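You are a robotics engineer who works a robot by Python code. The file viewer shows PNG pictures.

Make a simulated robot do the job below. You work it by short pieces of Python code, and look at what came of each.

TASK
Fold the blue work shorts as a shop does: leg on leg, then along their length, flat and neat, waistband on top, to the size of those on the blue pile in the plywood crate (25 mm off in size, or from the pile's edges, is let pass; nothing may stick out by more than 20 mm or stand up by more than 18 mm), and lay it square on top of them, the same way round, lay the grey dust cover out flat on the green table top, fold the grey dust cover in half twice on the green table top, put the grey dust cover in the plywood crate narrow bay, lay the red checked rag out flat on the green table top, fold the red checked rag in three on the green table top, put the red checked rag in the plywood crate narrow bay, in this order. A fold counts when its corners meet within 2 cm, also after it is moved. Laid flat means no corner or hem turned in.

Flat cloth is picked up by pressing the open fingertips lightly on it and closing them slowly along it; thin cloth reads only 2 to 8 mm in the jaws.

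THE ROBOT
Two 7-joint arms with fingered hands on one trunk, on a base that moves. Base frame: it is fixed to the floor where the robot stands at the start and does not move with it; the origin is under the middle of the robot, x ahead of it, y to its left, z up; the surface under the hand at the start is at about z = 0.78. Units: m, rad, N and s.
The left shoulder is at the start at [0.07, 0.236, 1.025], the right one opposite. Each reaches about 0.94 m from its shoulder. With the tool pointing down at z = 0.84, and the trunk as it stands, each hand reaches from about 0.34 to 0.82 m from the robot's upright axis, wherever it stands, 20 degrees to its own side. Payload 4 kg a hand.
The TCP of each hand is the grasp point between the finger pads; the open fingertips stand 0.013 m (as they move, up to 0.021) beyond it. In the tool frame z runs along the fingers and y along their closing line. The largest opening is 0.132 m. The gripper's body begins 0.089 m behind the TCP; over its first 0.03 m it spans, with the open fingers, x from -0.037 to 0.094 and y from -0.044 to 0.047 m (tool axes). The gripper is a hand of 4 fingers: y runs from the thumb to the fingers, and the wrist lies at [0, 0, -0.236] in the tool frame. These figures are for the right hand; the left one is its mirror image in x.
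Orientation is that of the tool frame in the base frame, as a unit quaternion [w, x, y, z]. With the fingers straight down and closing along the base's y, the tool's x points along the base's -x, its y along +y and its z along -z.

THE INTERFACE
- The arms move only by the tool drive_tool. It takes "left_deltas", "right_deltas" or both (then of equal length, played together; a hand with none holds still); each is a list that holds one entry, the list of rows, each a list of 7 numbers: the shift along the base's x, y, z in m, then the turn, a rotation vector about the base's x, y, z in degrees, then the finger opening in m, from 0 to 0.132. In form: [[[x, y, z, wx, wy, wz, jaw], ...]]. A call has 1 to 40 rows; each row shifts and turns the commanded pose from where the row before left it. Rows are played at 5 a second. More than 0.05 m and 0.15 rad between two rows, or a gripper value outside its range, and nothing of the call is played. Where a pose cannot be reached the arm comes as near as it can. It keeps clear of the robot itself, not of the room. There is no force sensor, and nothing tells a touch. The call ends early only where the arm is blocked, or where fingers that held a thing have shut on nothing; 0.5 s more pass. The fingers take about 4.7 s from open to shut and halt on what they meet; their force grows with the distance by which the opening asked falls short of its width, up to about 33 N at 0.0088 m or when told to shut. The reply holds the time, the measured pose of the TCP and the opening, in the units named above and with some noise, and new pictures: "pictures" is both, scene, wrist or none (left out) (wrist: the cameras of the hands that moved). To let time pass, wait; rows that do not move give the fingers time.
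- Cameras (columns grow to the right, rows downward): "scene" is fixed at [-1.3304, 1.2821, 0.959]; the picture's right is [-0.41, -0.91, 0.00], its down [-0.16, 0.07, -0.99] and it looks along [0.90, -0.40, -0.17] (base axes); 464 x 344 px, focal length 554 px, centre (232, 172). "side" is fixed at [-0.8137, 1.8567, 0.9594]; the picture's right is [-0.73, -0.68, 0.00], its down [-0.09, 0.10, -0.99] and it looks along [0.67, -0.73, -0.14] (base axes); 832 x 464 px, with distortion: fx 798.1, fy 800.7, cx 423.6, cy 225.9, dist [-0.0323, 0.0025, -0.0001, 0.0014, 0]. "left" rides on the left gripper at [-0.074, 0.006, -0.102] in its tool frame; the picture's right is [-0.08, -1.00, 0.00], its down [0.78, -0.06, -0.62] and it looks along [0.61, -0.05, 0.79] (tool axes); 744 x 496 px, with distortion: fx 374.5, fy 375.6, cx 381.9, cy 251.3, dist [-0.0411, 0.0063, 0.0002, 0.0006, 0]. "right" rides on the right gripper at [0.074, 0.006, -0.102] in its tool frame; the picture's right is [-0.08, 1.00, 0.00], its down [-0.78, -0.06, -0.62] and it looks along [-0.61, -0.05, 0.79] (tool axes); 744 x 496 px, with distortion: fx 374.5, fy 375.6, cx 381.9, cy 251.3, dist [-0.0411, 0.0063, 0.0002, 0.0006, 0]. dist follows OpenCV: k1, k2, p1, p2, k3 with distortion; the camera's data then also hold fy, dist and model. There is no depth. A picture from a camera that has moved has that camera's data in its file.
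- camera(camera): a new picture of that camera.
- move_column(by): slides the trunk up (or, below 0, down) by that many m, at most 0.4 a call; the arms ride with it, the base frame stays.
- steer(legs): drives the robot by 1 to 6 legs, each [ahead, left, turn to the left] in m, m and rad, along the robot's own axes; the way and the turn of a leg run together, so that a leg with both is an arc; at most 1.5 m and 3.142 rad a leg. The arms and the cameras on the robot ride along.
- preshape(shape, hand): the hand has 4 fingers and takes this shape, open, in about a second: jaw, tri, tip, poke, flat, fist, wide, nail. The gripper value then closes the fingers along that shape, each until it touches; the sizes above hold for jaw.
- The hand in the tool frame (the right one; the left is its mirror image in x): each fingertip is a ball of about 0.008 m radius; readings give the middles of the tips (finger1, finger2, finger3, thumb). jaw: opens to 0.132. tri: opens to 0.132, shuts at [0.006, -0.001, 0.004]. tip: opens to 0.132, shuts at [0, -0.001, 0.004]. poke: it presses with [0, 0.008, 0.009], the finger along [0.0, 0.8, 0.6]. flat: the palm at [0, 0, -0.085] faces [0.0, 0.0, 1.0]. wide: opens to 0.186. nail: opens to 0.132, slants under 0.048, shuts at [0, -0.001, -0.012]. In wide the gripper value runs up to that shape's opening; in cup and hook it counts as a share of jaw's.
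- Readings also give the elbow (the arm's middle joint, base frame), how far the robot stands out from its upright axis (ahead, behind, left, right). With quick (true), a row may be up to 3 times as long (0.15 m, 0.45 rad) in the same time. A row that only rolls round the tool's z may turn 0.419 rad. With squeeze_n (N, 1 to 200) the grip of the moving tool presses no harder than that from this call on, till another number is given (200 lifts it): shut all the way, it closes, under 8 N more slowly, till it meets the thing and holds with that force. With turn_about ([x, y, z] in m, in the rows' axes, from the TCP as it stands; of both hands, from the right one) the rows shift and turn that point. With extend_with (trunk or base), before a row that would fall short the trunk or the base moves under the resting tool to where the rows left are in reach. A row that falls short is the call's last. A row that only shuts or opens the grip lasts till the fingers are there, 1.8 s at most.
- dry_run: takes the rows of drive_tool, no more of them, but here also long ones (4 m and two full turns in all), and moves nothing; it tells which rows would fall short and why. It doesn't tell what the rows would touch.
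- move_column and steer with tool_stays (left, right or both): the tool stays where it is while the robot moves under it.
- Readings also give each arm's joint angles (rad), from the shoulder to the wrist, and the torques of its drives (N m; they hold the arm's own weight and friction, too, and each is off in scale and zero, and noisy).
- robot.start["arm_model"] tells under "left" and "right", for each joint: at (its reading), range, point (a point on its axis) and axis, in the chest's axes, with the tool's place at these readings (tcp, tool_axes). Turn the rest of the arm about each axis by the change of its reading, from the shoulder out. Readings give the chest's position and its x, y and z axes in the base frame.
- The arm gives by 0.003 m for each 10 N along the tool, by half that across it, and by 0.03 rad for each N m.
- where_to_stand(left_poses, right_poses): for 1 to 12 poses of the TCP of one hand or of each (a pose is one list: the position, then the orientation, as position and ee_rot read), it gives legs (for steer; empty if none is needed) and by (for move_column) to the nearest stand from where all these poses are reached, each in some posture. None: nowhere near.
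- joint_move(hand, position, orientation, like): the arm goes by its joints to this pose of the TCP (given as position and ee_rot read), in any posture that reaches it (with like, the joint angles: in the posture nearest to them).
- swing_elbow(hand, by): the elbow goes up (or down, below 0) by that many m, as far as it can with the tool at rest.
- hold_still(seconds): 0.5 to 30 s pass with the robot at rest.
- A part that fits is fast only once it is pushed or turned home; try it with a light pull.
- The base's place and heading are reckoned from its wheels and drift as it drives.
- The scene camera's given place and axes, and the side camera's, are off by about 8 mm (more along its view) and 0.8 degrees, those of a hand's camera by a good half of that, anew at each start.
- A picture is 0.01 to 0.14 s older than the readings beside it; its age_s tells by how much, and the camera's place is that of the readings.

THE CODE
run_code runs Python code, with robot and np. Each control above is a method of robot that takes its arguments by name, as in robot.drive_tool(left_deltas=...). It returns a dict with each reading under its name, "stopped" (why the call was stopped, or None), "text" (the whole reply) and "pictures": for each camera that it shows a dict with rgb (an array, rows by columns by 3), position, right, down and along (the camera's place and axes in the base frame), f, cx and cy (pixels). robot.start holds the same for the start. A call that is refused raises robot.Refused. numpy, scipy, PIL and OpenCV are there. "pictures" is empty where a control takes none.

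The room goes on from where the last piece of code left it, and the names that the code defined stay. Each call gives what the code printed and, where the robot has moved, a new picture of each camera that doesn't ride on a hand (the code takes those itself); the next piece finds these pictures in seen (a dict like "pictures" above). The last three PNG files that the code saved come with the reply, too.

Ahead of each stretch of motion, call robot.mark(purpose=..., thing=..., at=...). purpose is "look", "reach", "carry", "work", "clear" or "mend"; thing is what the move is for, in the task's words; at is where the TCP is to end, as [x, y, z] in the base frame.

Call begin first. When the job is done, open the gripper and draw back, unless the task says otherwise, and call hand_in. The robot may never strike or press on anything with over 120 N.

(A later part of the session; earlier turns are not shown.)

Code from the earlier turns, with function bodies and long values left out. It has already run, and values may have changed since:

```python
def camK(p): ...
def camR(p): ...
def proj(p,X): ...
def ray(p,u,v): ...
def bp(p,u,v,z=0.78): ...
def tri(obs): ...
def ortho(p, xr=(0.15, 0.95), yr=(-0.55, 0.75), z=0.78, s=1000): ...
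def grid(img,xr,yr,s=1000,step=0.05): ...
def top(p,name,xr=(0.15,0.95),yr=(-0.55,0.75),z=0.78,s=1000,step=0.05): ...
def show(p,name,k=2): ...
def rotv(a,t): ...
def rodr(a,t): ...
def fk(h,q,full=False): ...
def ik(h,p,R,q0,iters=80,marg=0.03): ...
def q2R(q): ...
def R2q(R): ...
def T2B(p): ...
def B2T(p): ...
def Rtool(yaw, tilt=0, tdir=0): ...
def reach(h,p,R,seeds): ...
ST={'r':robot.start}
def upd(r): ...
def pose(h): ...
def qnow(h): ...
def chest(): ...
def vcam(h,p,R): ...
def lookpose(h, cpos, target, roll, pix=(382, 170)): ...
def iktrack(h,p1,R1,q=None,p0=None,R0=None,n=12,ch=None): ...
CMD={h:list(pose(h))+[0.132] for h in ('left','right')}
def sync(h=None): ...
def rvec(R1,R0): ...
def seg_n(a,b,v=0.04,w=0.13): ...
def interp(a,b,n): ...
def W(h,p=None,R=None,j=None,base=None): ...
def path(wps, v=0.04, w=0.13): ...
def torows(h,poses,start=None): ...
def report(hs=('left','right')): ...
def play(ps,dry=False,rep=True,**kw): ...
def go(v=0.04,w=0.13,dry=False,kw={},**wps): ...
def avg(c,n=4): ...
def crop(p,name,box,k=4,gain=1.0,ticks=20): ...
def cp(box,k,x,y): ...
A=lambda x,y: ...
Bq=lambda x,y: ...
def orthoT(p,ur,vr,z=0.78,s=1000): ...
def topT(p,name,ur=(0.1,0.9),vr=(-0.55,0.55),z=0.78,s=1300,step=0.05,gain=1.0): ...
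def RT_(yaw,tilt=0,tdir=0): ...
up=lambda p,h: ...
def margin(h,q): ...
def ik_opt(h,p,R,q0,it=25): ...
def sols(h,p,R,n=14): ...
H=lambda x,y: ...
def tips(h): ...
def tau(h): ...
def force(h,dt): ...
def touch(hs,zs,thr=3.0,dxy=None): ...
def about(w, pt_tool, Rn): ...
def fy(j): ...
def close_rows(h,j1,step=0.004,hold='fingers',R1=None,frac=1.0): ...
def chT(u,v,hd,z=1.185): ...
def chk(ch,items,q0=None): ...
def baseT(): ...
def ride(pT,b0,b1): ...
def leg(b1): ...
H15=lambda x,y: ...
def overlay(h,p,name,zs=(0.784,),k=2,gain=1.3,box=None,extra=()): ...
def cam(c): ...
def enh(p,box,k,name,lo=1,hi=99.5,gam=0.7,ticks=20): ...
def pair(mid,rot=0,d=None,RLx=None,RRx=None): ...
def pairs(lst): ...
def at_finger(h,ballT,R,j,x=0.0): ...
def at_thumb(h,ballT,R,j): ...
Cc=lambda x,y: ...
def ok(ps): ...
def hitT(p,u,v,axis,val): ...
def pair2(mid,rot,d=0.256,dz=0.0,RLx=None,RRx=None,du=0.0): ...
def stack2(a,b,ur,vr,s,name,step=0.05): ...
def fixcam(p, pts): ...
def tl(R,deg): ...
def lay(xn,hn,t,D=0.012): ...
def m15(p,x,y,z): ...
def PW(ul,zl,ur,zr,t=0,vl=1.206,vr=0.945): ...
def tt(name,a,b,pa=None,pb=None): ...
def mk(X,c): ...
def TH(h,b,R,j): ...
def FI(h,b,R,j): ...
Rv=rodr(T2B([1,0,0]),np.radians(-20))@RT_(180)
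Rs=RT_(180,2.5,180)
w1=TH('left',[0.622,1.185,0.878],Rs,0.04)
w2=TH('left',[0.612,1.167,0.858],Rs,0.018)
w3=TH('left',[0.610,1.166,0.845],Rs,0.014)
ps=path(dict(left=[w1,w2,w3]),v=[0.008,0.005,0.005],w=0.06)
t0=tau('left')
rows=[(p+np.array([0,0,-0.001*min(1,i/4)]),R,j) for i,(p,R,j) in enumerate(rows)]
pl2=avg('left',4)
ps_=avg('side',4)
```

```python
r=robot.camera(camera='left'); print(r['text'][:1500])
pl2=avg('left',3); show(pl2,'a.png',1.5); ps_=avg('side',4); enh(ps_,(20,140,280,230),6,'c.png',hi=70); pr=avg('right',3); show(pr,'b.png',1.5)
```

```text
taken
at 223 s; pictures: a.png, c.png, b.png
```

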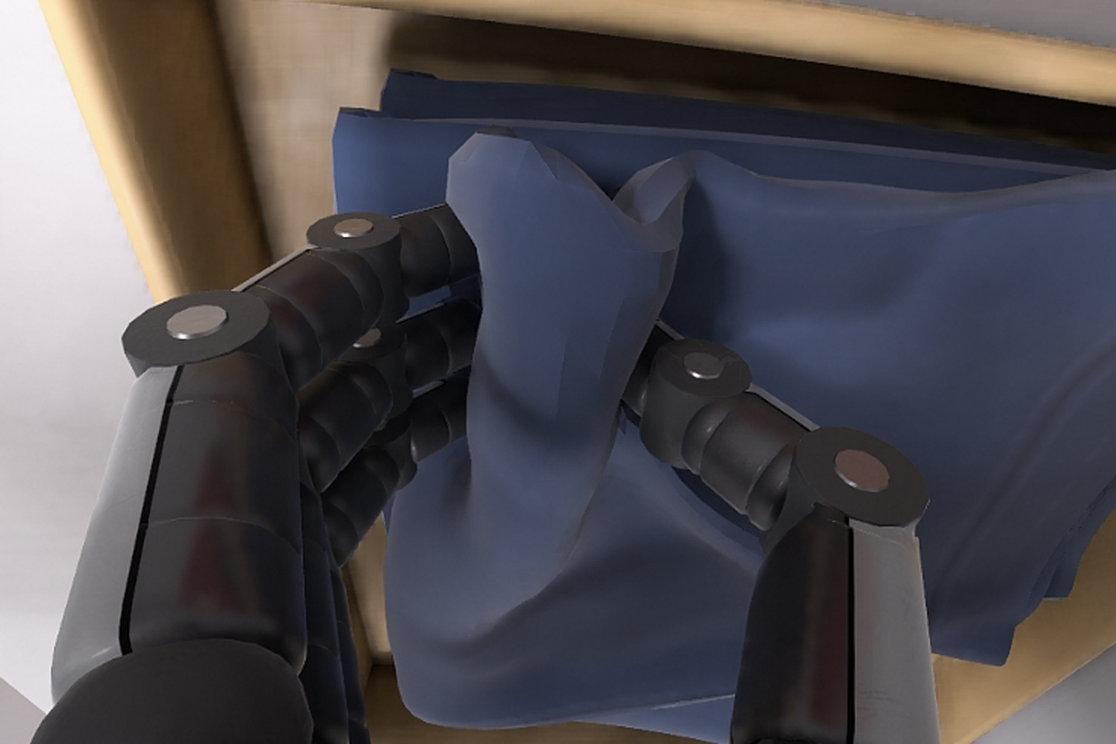

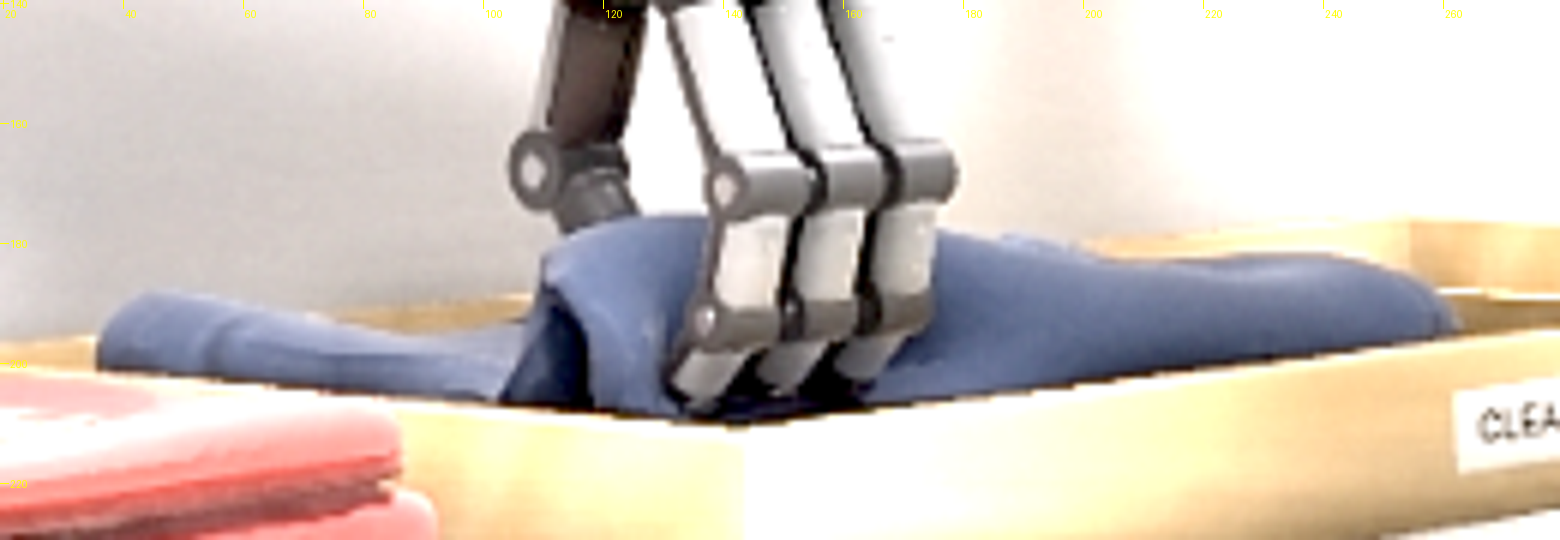

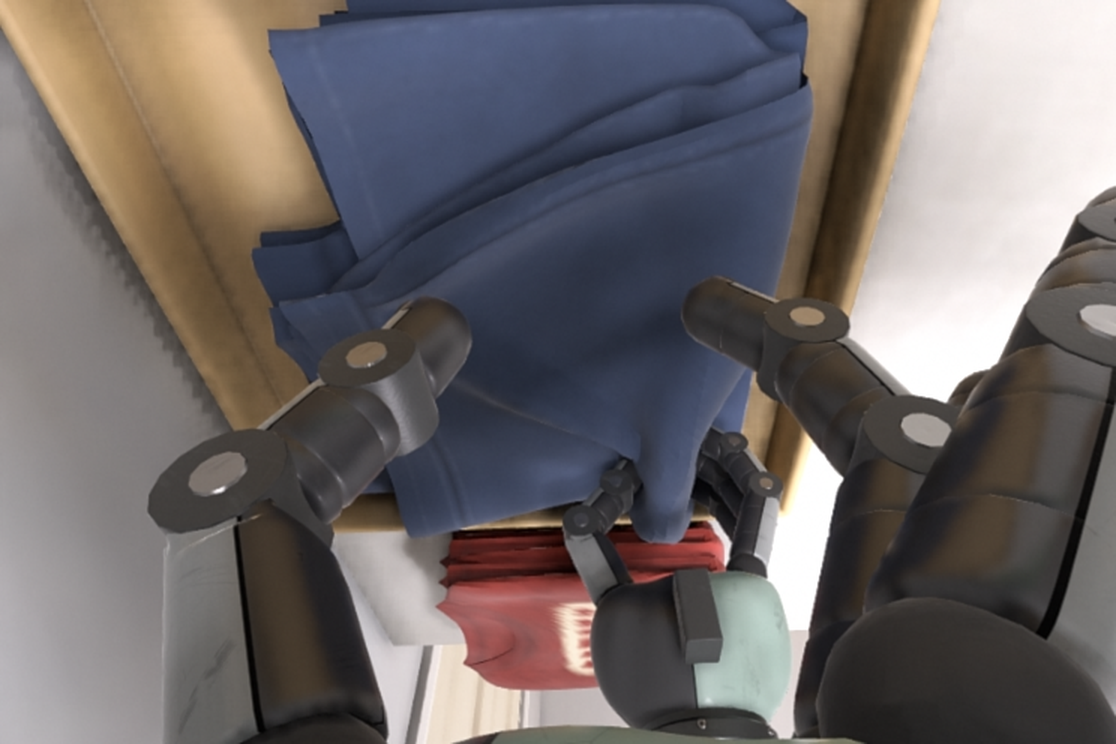

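```python
r=upd(robot.hold_still(seconds=0.5)); report(['left'])
print(r['left_fingertips'],r['left_gripper_width']); print(np.round([B2T(t) for t in tips('left')],3))
print(np.round(force('left',tau('left')-t0),1))
print(r['text'][:1800])
topT(pr,'a.png',(0.42,0.86),(0.84,1.28),0.835,2000,0.05,1.6)
```

```text
left pos [0.3198 1.2529 0.8385] T [0.5591 1.1659 0.8385] err [ 0.2 -0.   2.3] roterr [-0.2 -0.  -0.1] jaw 0.0297 q [ 1.62  0.33 -2.16  1.64 -0.99 -0.   -0.25] elbowT [0.46 1.39 1.31]
t 223.2 base [-0.1609, 1.0597, 0.172] chest [-0.1582, 1.0638, 1.3078]
[[-0.0236, 0.0221, 0.0047], [-0.0002, 0.0252, 0.0046], [0.0234, 0.0276, 0.0049], [-0.0001, -0.0179, 0.0022]] 0.0297
[[0.537 1.19  0.834]
 [0.534 1.166 0.834]
 [0.531 1.143 0.833]
 [0.577 1.166 0.836]]
[-1.   0.4  2.9]
t: 223.2
left_position: [0.3198, 1.2529, 0.8385]
left_ee_rot: [-0.002, 0.773, -0.635, 0.004]
left_gripper_width: 0.0297
left_shape: jaw
left_fingertips: [[-0.0236, 0.0221, 0.0047], [-0.0002, 0.0252, 0.0046], [0.0234, 0.0276, 0.0049], [-0.0001, -0.0179, 0.0022]]
left_joint angles: [1.618, 0.33, -2.157, 1.641, -0.993, -0.002, -0.25]
left_joint torques: [20.51, 0.14, 6.77, -1.65, 0.01, -0.54, 0.02]
left_elbow: [0.1829, 1.4509, 1.3071]
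right_position: [0.397, 1.0682, 0.9704]
right_ee_rot: [0.001, 0.774, -0.633, -0.001]
right_gripper_width: 0.0481
right_shape: tip
right_fingertips: [[0.0231, 0.1026, -0.0118], [0.0, 0.0321, 0.0058], [-0.0229, 0.0962, -0.0057], [-0.0002, -0.0338, 0.0039]]
right_joint angles: [1.88, 0.29, -2.117, 1.609, -1.107, 0.278, -0.297]
right_joint torques: [17.23, -0.03, 7.65, -1.46, -0.09, -0.09, -0.03]
right_elbow: [0.283, 0.8259, 1.396]
trunk travel left (down, up): [-0.79, 0.15]
robot x, y, heading: [-0.1609, 1.0597, 0.172]
stands out: [0.62, 0.29, 0.4, 0.38]
chest position: [-0.1582, 1.0638, 1.3078]
chest axes: [[0.9853, 0.171, -0.0036], [-0.171, 0.9853, 0.0], [0.0036, 0.0006, 1.0]]
at 223 s; pictures: scene, side, a.png
```

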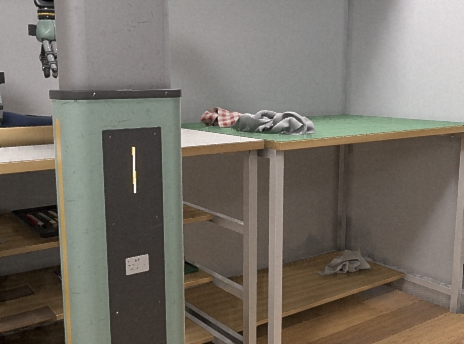

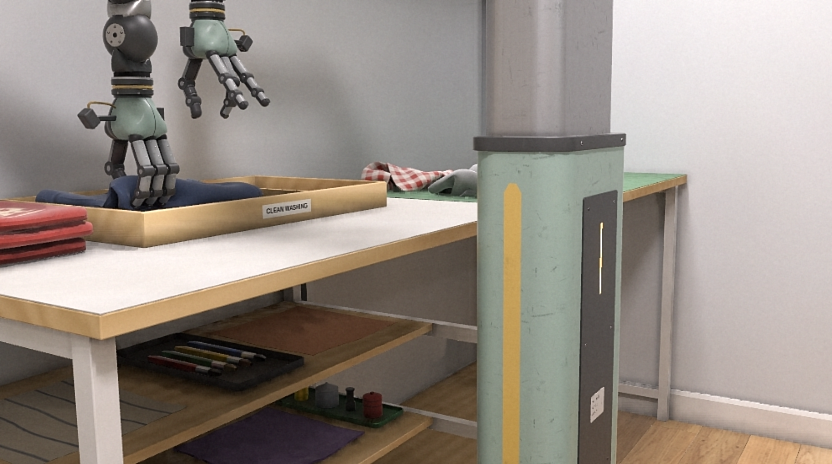

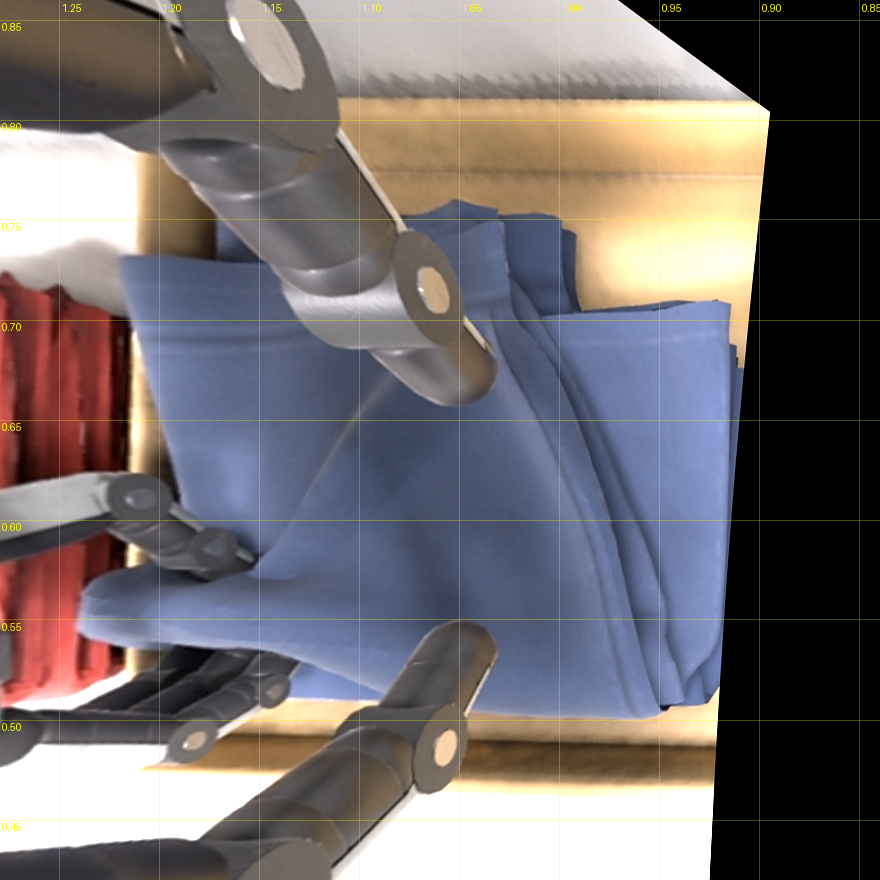

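```python
robot.mark(purpose="mend",thing="blue work shorts",at=list(T2B([0.60,1.2,0.93])))
p0,R0,_=CMD['left']
rows=[(p0,R0,0.088+0.001*i) for i in range(11)]
rows+=[(p0+np.array([0,0,0.006]),R0,0.104),(p0+np.array([0,0,0.016]),R0,0.11),(p0+np.array([0,0,0.035]),R0,0.112)]
rows+=interp(rows[-1],(T2B([0.61,1.215,0.94]),RT_(180),0.10),4)
play(dict(left=rows))
pl=avg('left',3); show(pl,'a.png',1.5); ps_=avg('side',4); enh(ps_,(20,140,280,230),6,'c.png',hi=70); pr=avg('right',3); topT(pr,'b.png',(0.42,0.86),(0.84,1.28),0.835,2000,0.05,1.6)
```

```text
left pos [0.3611 1.3113 0.9406] T [0.611  1.2151 0.9406] err [1.  0.3 0.6] roterr [ 0.2  0.  -0.1] jaw 0.0968 q [ 1.82  0.43 -2.13  1.62 -1.1   0.2  -0.38] elbowT [0.45 1.42 1.37]
t 227.9 base [-0.1609, 1.0597, 0.172] chest [-0.1576, 1.0644, 1.3092]
at 228 s; pictures: scene, side, a.png, c.png, b.png
```

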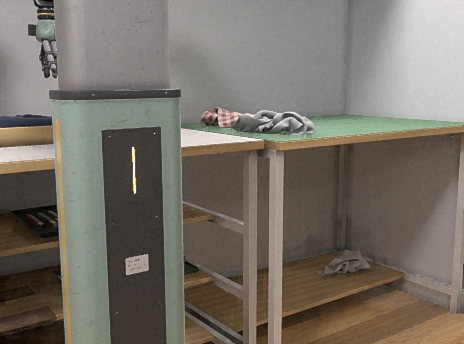

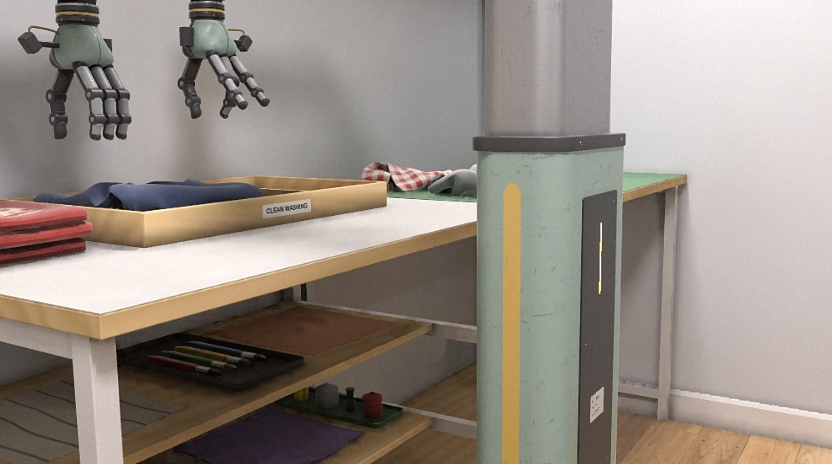

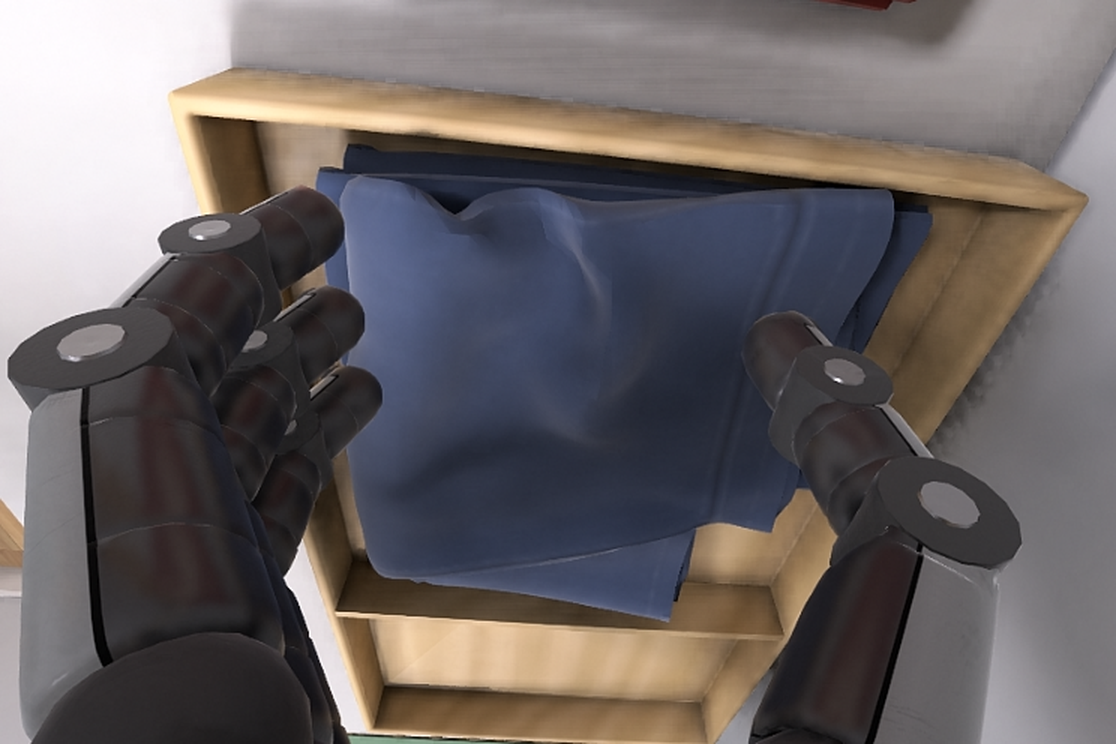

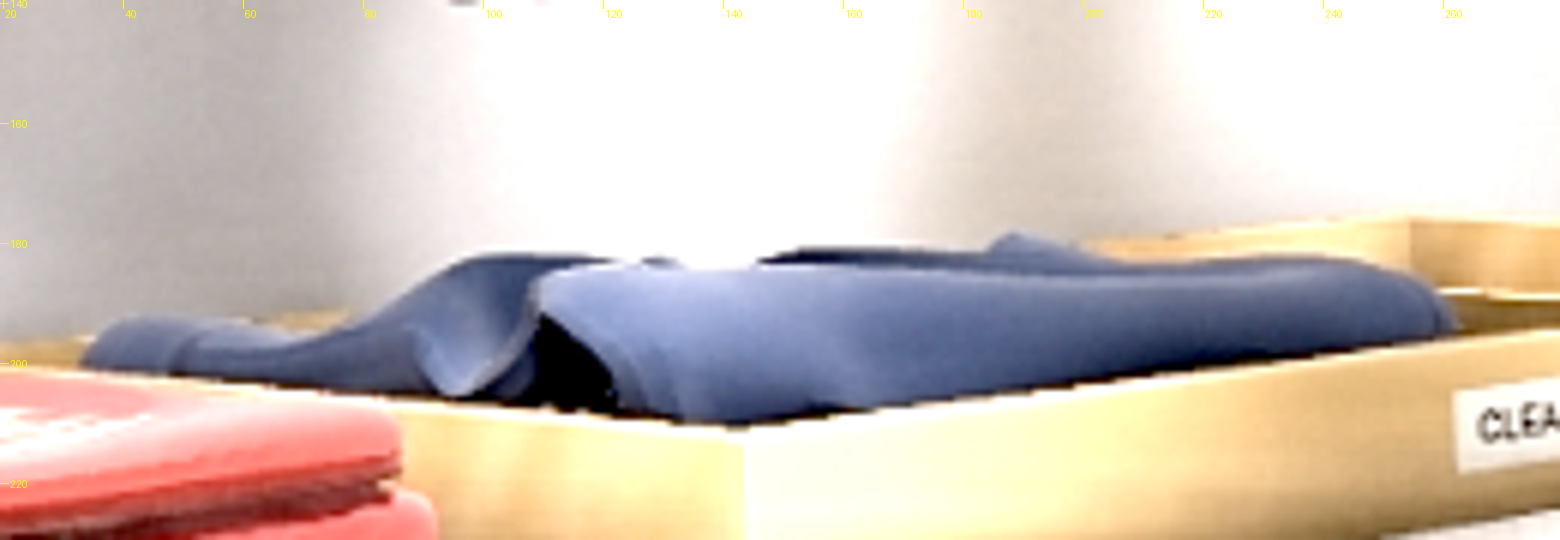

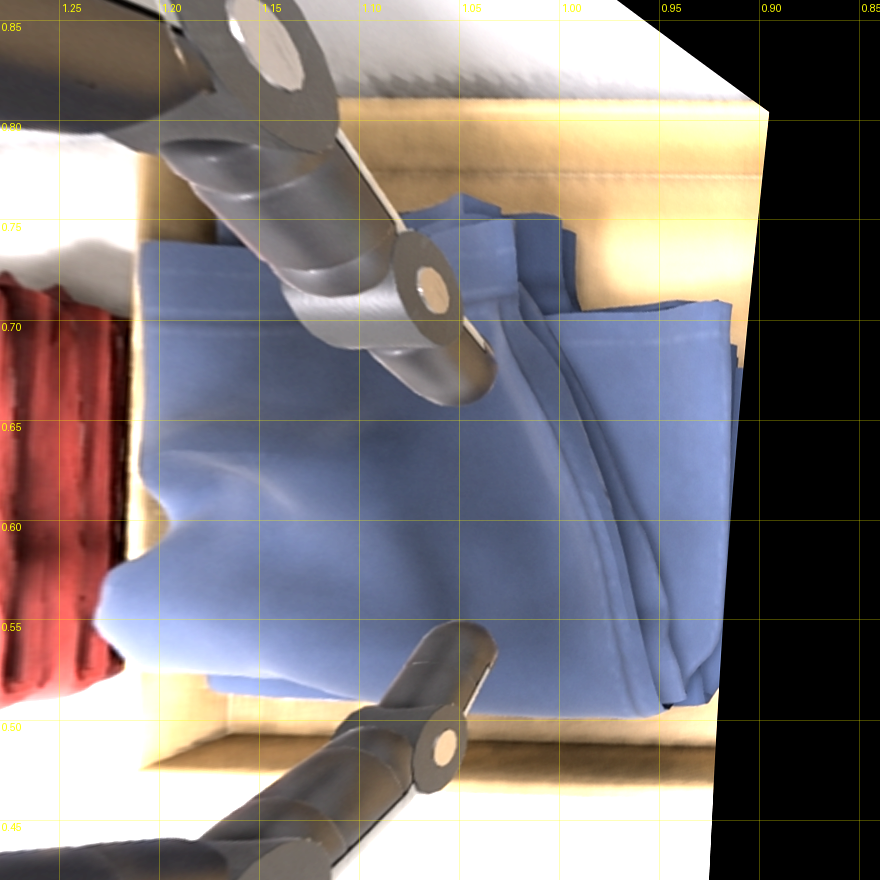

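```python
topT(pl,'b.png',(0.42,0.86),(0.84,1.28),0.835,2000,0.05,1.6)
Rd=RT_(180,18,0)
w1=FI('left',[0.70,1.19,0.885],Rd,0.03); w2=FI('left',[0.722,1.178,0.856],Rd,0.012); w3=FI('left',[0.723,1.178,0.842],Rd,0.013)
ps=path(dict(left=[w1,w2,w3]),v=[0.010,0.008,0.006],w=0.06)
print(len(ps['left']),B2T(w3[0]))
if ok(ps):
    play(ps)
    z0=CMD['left'][0][2]
    touch(['left'],[z0-0.005,z0-0.008,z0-0.011,z0-0.013,z0-0.015],thr=3.5)
    print(np.round([B2T(t) for t in tips('left')],3))
    pl2=avg('left',2); show(pl2,'a.png',1.5)
```

```text
21 [0.7348 1.178  0.8511]
every row is in reach
left fingertips at the last pose, as now bent (base frame): [[0.437, 1.313, 0.829], [0.443, 1.29, 0.829], [0.448, 1.268, 0.829], [0.54, 1.31, 0.863]]
left pos [0.4915 1.3004 0.8524] T [0.7368 1.1789 0.8524] err [1.8 1.3 1.3] roterr [-0.2 -0.   0.1] jaw 0.0135 q [ 1.56  0.26 -2.12  1.21 -0.88 -0.1  -0.54] elbowT [0.47 1.36 1.29]
t 232.7 base [-0.1609, 1.0597, 0.172] chest [-0.157, 1.064, 1.312]
left cmd 0.846081520502725 z 0.8468 F [ 0.9 -0.3 -1.6] tipz [0.0048 0.0053 0.0055 0.0026] jaw 0.0137
left cmd 0.843081520502725 z 0.8437 F [ 0.5 -0.3 -1. ] tipz [0.0048 0.0053 0.0055 0.0026] jaw 0.0137
left cmd 0.840081520502725 z 0.841 F [-0.   0.1  0.5] tipz [0.0048 0.0053 0.0055 0.0026] jaw 0.0137
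left cmd 0.838081520502725 z 0.8405 F [-0.6 -0.2  1.6] tipz [0.0048 0.0053 0.0055 0.0026] jaw 0.0131
left cmd 0.836081520502725 z 0.8397 F [-2.2  0.1  5.8] tipz [0.0048 0.0053 0.0055 0.0026] jaw 0.0124
[[0.725 1.201 0.831]
 [0.725 1.178 0.83 ]
 [0.725 1.155 0.83 ]
 [0.752 1.179 0.842]]
at 235 s; pictures: scene, side, b.png, a.png
```

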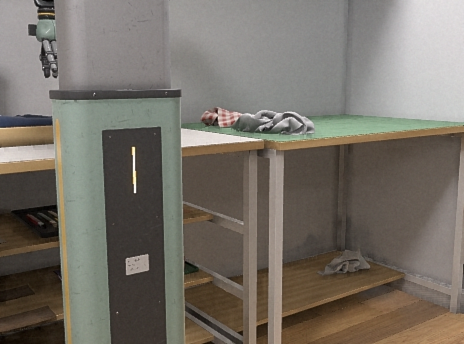

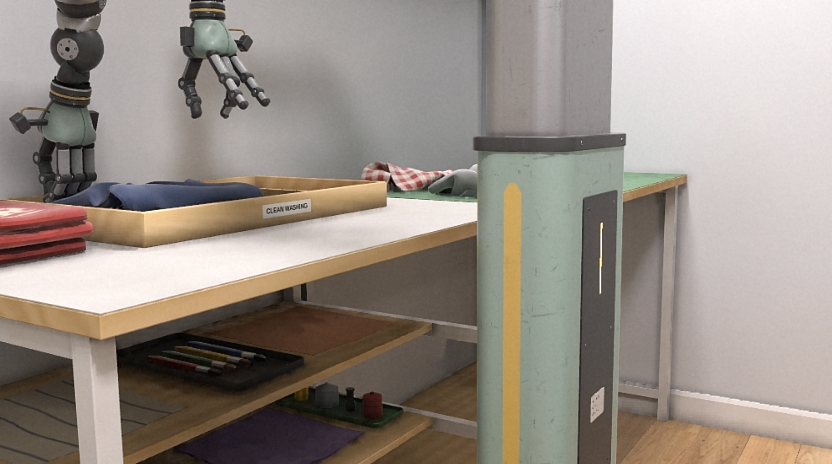

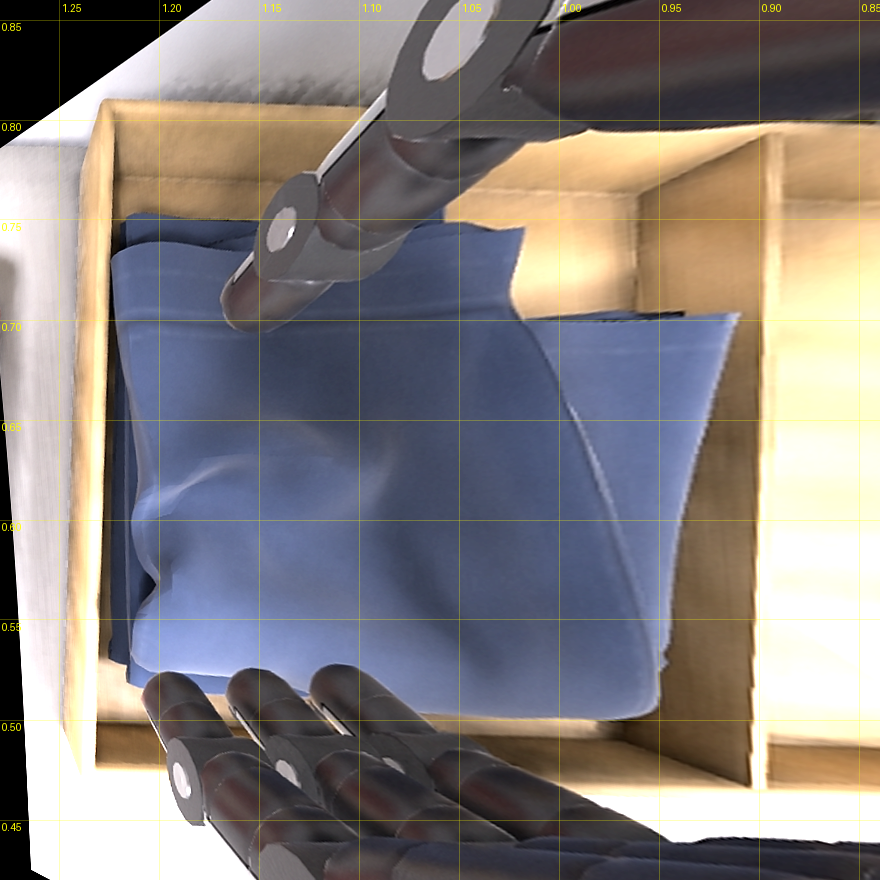

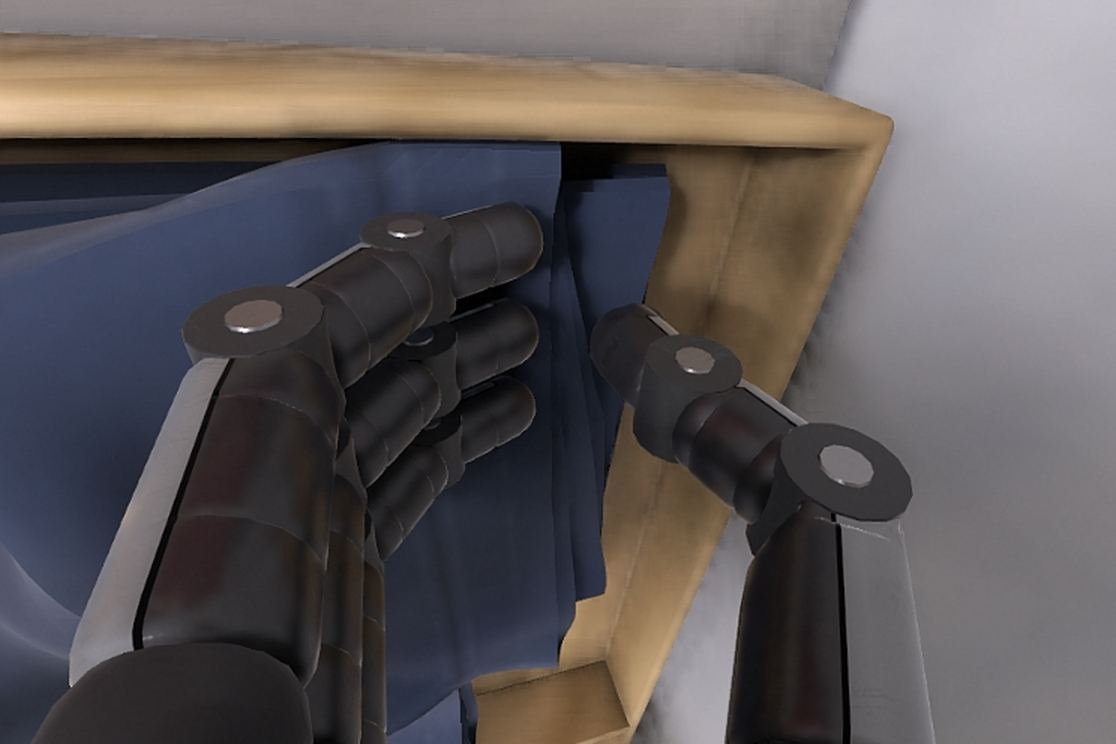

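```python
p0,R0,j0=CMD['left']; t0=tau('left')
ps=path(dict(left=[(p0+T2B([0.003,-0.001,0.0012]),R0,0.014),(p0+T2B([0.031,-0.014,0.0012]),R0,0.017)]),v=0.005)
if ok(ps):
    play(ps); print(np.round(force('left',tau('left')-t0),1))
    print(np.round([B2T(t) for t in tips('left')],3))
    pl2=cam('left'); show(pl2,'a.png',1.5); ps_=avg('side',3); enh(ps_,(20,140,280,230),6,'c.png',hi=70); pr=avg('right',2); topT(pr,'b.png',(0.42,0.86),(0.84,1.28),0.835,2000,0.05,1.6)
```

```text
every row is in reach
left fingertips at the last pose, as now bent (base frame): [[0.509, 1.313, 0.829], [0.513, 1.29, 0.829], [0.518, 1.268, 0.829], [0.54, 1.296, 0.84]]
left pos [0.5241 1.2924 0.8389] T [0.7672 1.1647 0.8389] err [1.3 0.9 1.6] roterr [-0.2  0.2  0. ] jaw 0.0167 q [ 1.5   0.14 -2.13  0.97 -0.86 -0.01 -0.61] elbowT [0.47 1.32 1.27]
t 237.6 base [-0.1609, 1.0597, 0.172] chest [-0.1575, 1.0638, 1.3118]
[ 2.3 -0.7 -6.2]
[[0.753 1.188 0.828]
 [0.753 1.165 0.829]
 [0.754 1.143 0.829]
 [0.785 1.165 0.842]]
at 238 s; pictures: scene, side, a.png, c.png, b.png
```

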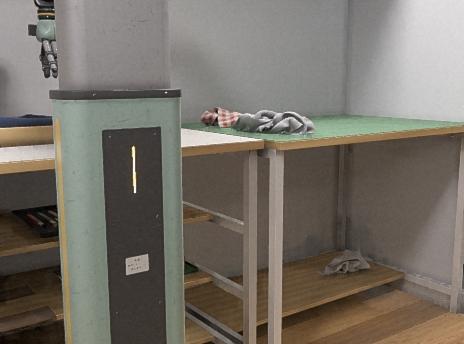

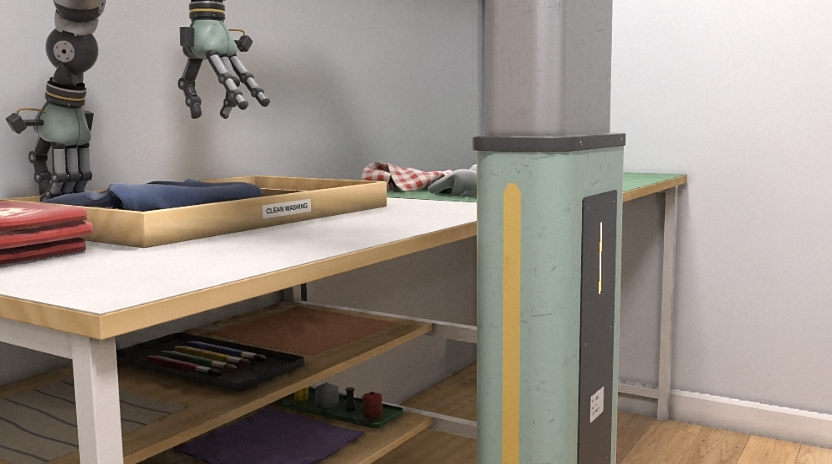

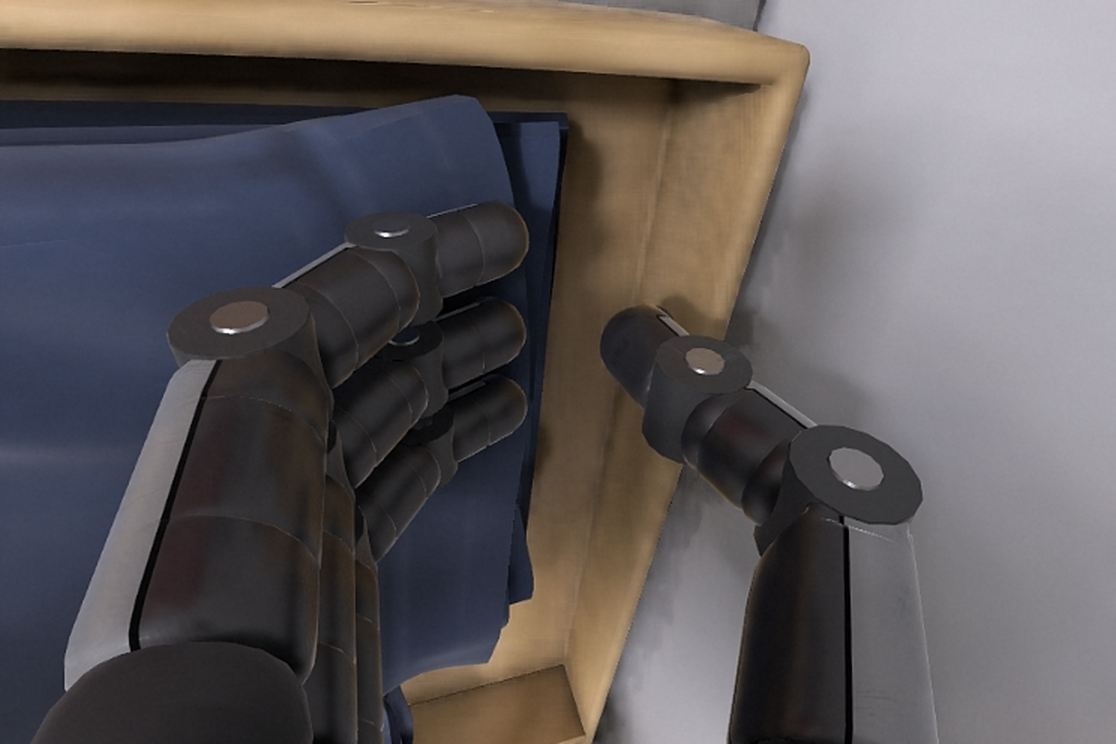

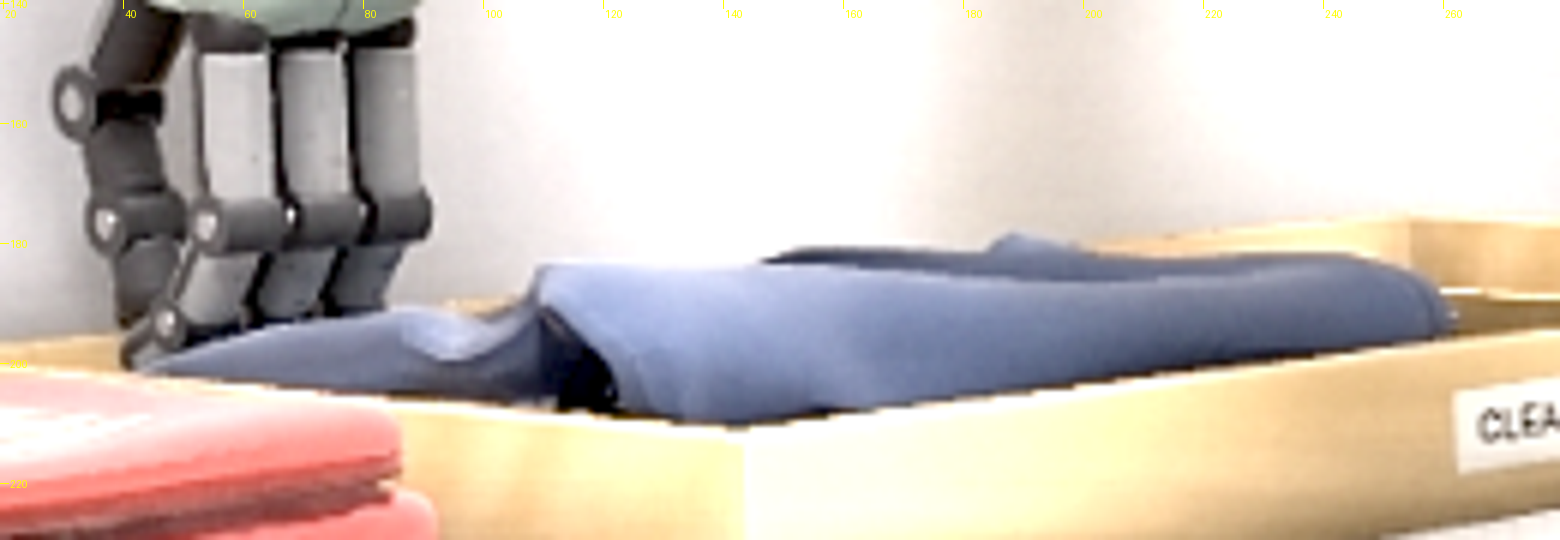

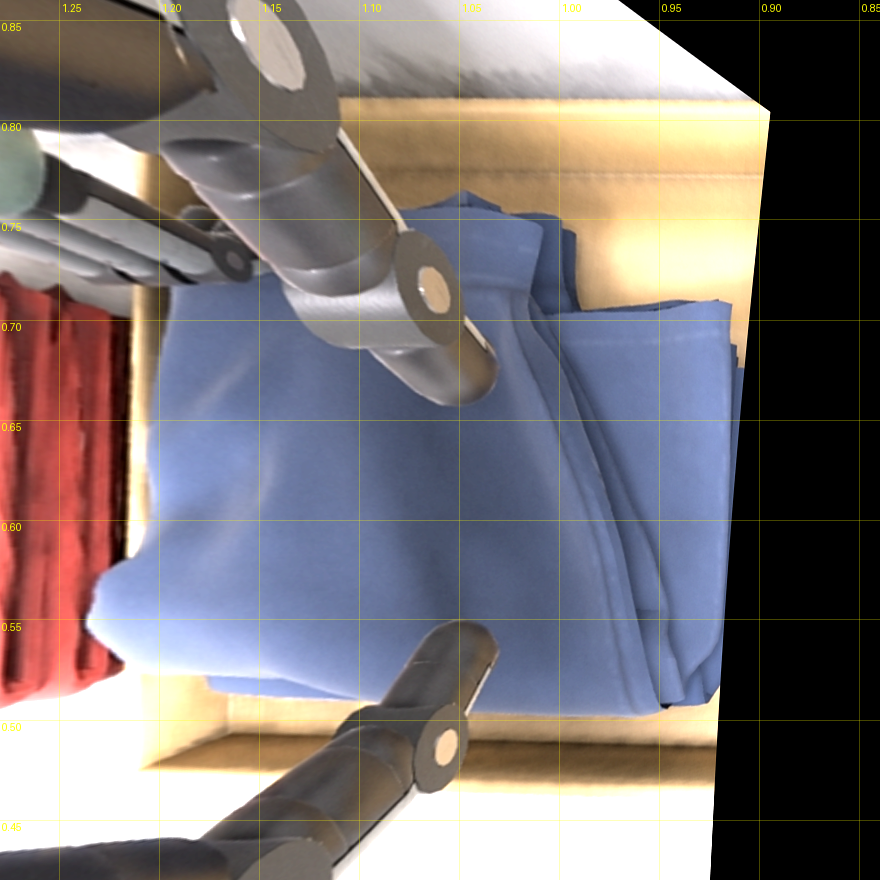

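```python
p0,R0,j0=CMD['left']
Rs=RT_(180,1.0,180)
w0=(p0+T2B([-0.002,0,0.02]),R0,0.02)
w1=TH('left',[0.70,1.166,0.885],RT_(180,8,0),0.02); w2=TH('left',[0.636,1.166,0.868],Rs,0.014); w3=TH('left',[0.632,1.166,0.8345],Rs,0.015)
ps=path(dict(left=[w0,w1,w2,w3]),v=[0.008,0.02,0.018,0.007],w=0.06)
keep=list(CMD['left']); CMD['left']=list(w3)
rows=close_rows('left',0.108,step=0.005,hold='thumb',R1=RT_(180,0.5,0))
CMD['left']=keep
pe,Re,je=rows[-1]
rows+=[(pe+T2B([-0.002,0,0.005]),Re,0.113),(pe+T2B([-0.004,0,0.015]),Re,0.118),(pe+T2B([-0.005,0,0.035]),Re,0.122)]
rows+=interp(rows[-1],(T2B([0.60,1.215,0.945]),RT_(180),0.122),4)
print(len(ps['left']),len(rows),B2T(w3[0]),B2T(pe))
if ok(dict(left=ps['left']+rows)):
    play(ps); t0=tau('left')
    play(dict(left=rows))
    pl=avg('left',3); show(pl,'a.png',1.5); ps_=avg('side',4); enh(ps_,(20,140,280,230),6,'c.png',hi=70); pr=avg('right',3); topT(pr,'b.png',(0.42,0.86),(0.84,1.28),0.835,2000,0.05,1.6)
```

```text
17 26 [0.6146 1.166  0.8383] [0.5679 1.166  0.8375]
every row is in reach
left fingertips at the last pose, as now bent (base frame): [[0.331, 1.329, 0.939], [0.336, 1.306, 0.94], [0.341, 1.284, 0.94], [0.37, 1.313, 0.942]]
left pos [0.3759 1.265  0.8405] T [0.6165 1.1668 0.8405] err [1.7 1.2 2.2] roterr [ 0.3 -0.2 -0. ] jaw 0.014 q [ 1.55  0.28 -2.06  1.36 -1.09  0.08 -0.44] elbowT [0.47 1.37 1.29]
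t 241.3 base [-0.1609, 1.0597, 0.172] chest [-0.1577, 1.0639, 1.309]
left pos [0.3514 1.3098 0.9456] T [0.6012 1.2156 0.9456] err [1.1 0.8 0.6] roterr [ 0.4 -0.  -0. ] jaw 0.1204 q [ 1.74  0.48 -1.99  1.65 -1.22  0.12 -0.39] elbowT [0.45 1.44 1.35]
t 247.0 base [-0.1609, 1.0597, 0.172] chest [-0.1576, 1.0643, 1.3111]
at 247 s; pictures: scene, side, a.png, c.png, b.png
```

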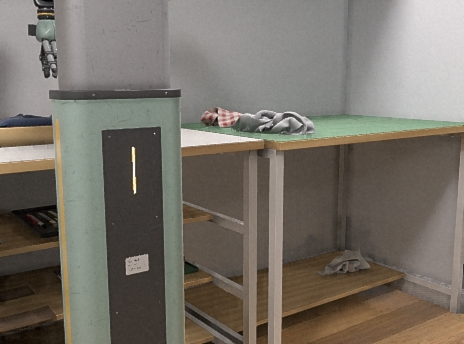

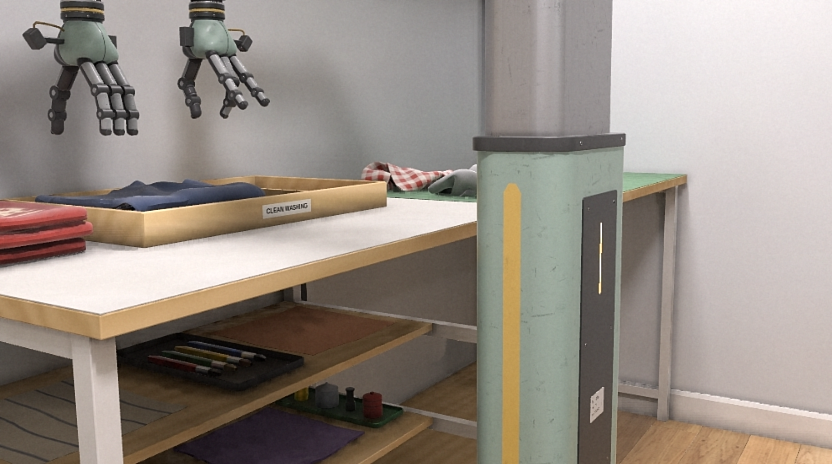

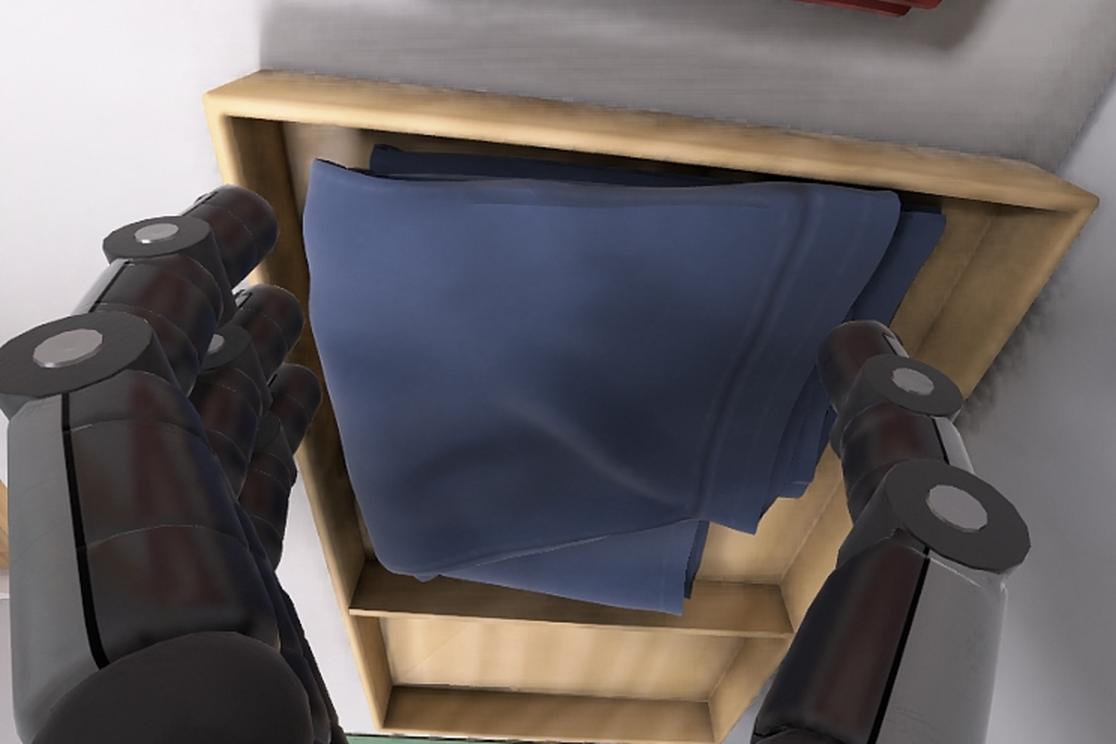

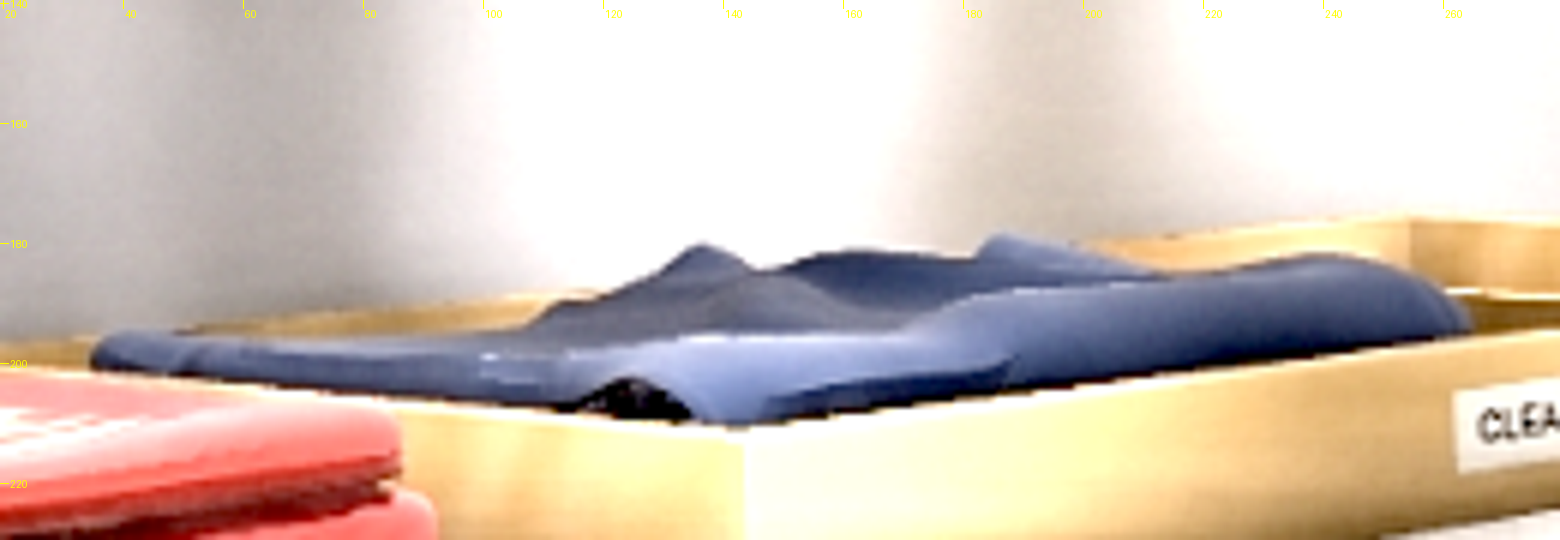

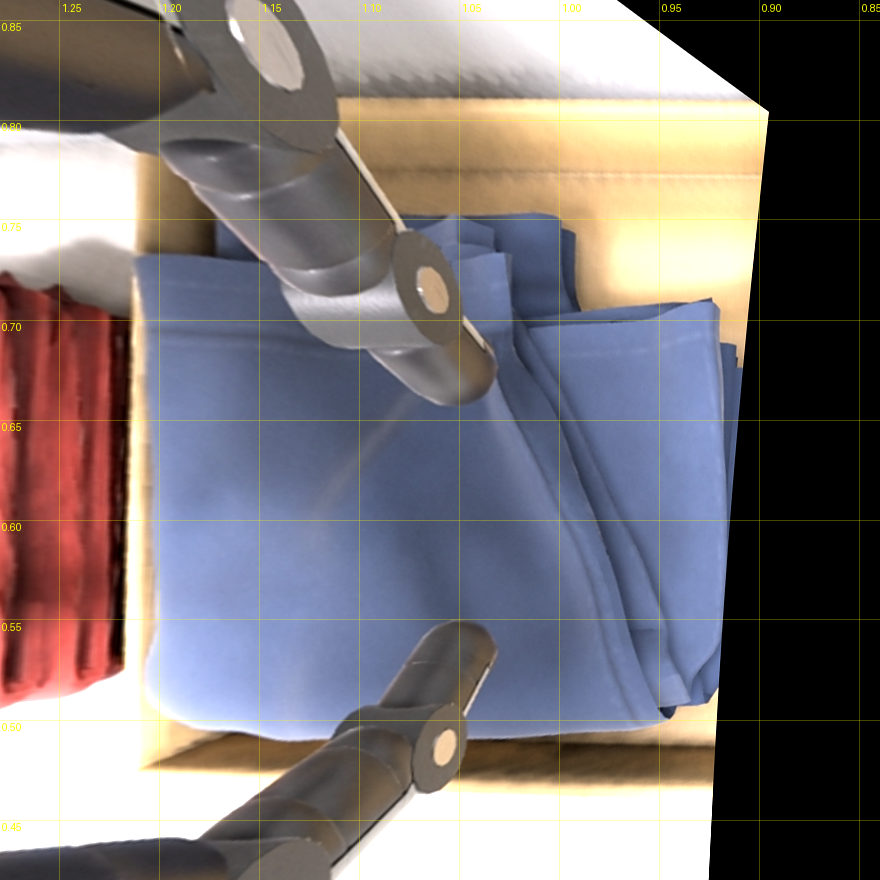

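```python
show(pr,'a.png',1.5); topT(pl,'b.png',(0.42,0.86),(0.84,1.28),0.83,2000,0.05,1.6)
enh(pr,(130,120,330,300),5,'c.png',hi=85)
```

```text
at 247 s; pictures: a.png, b.png, c.png
```

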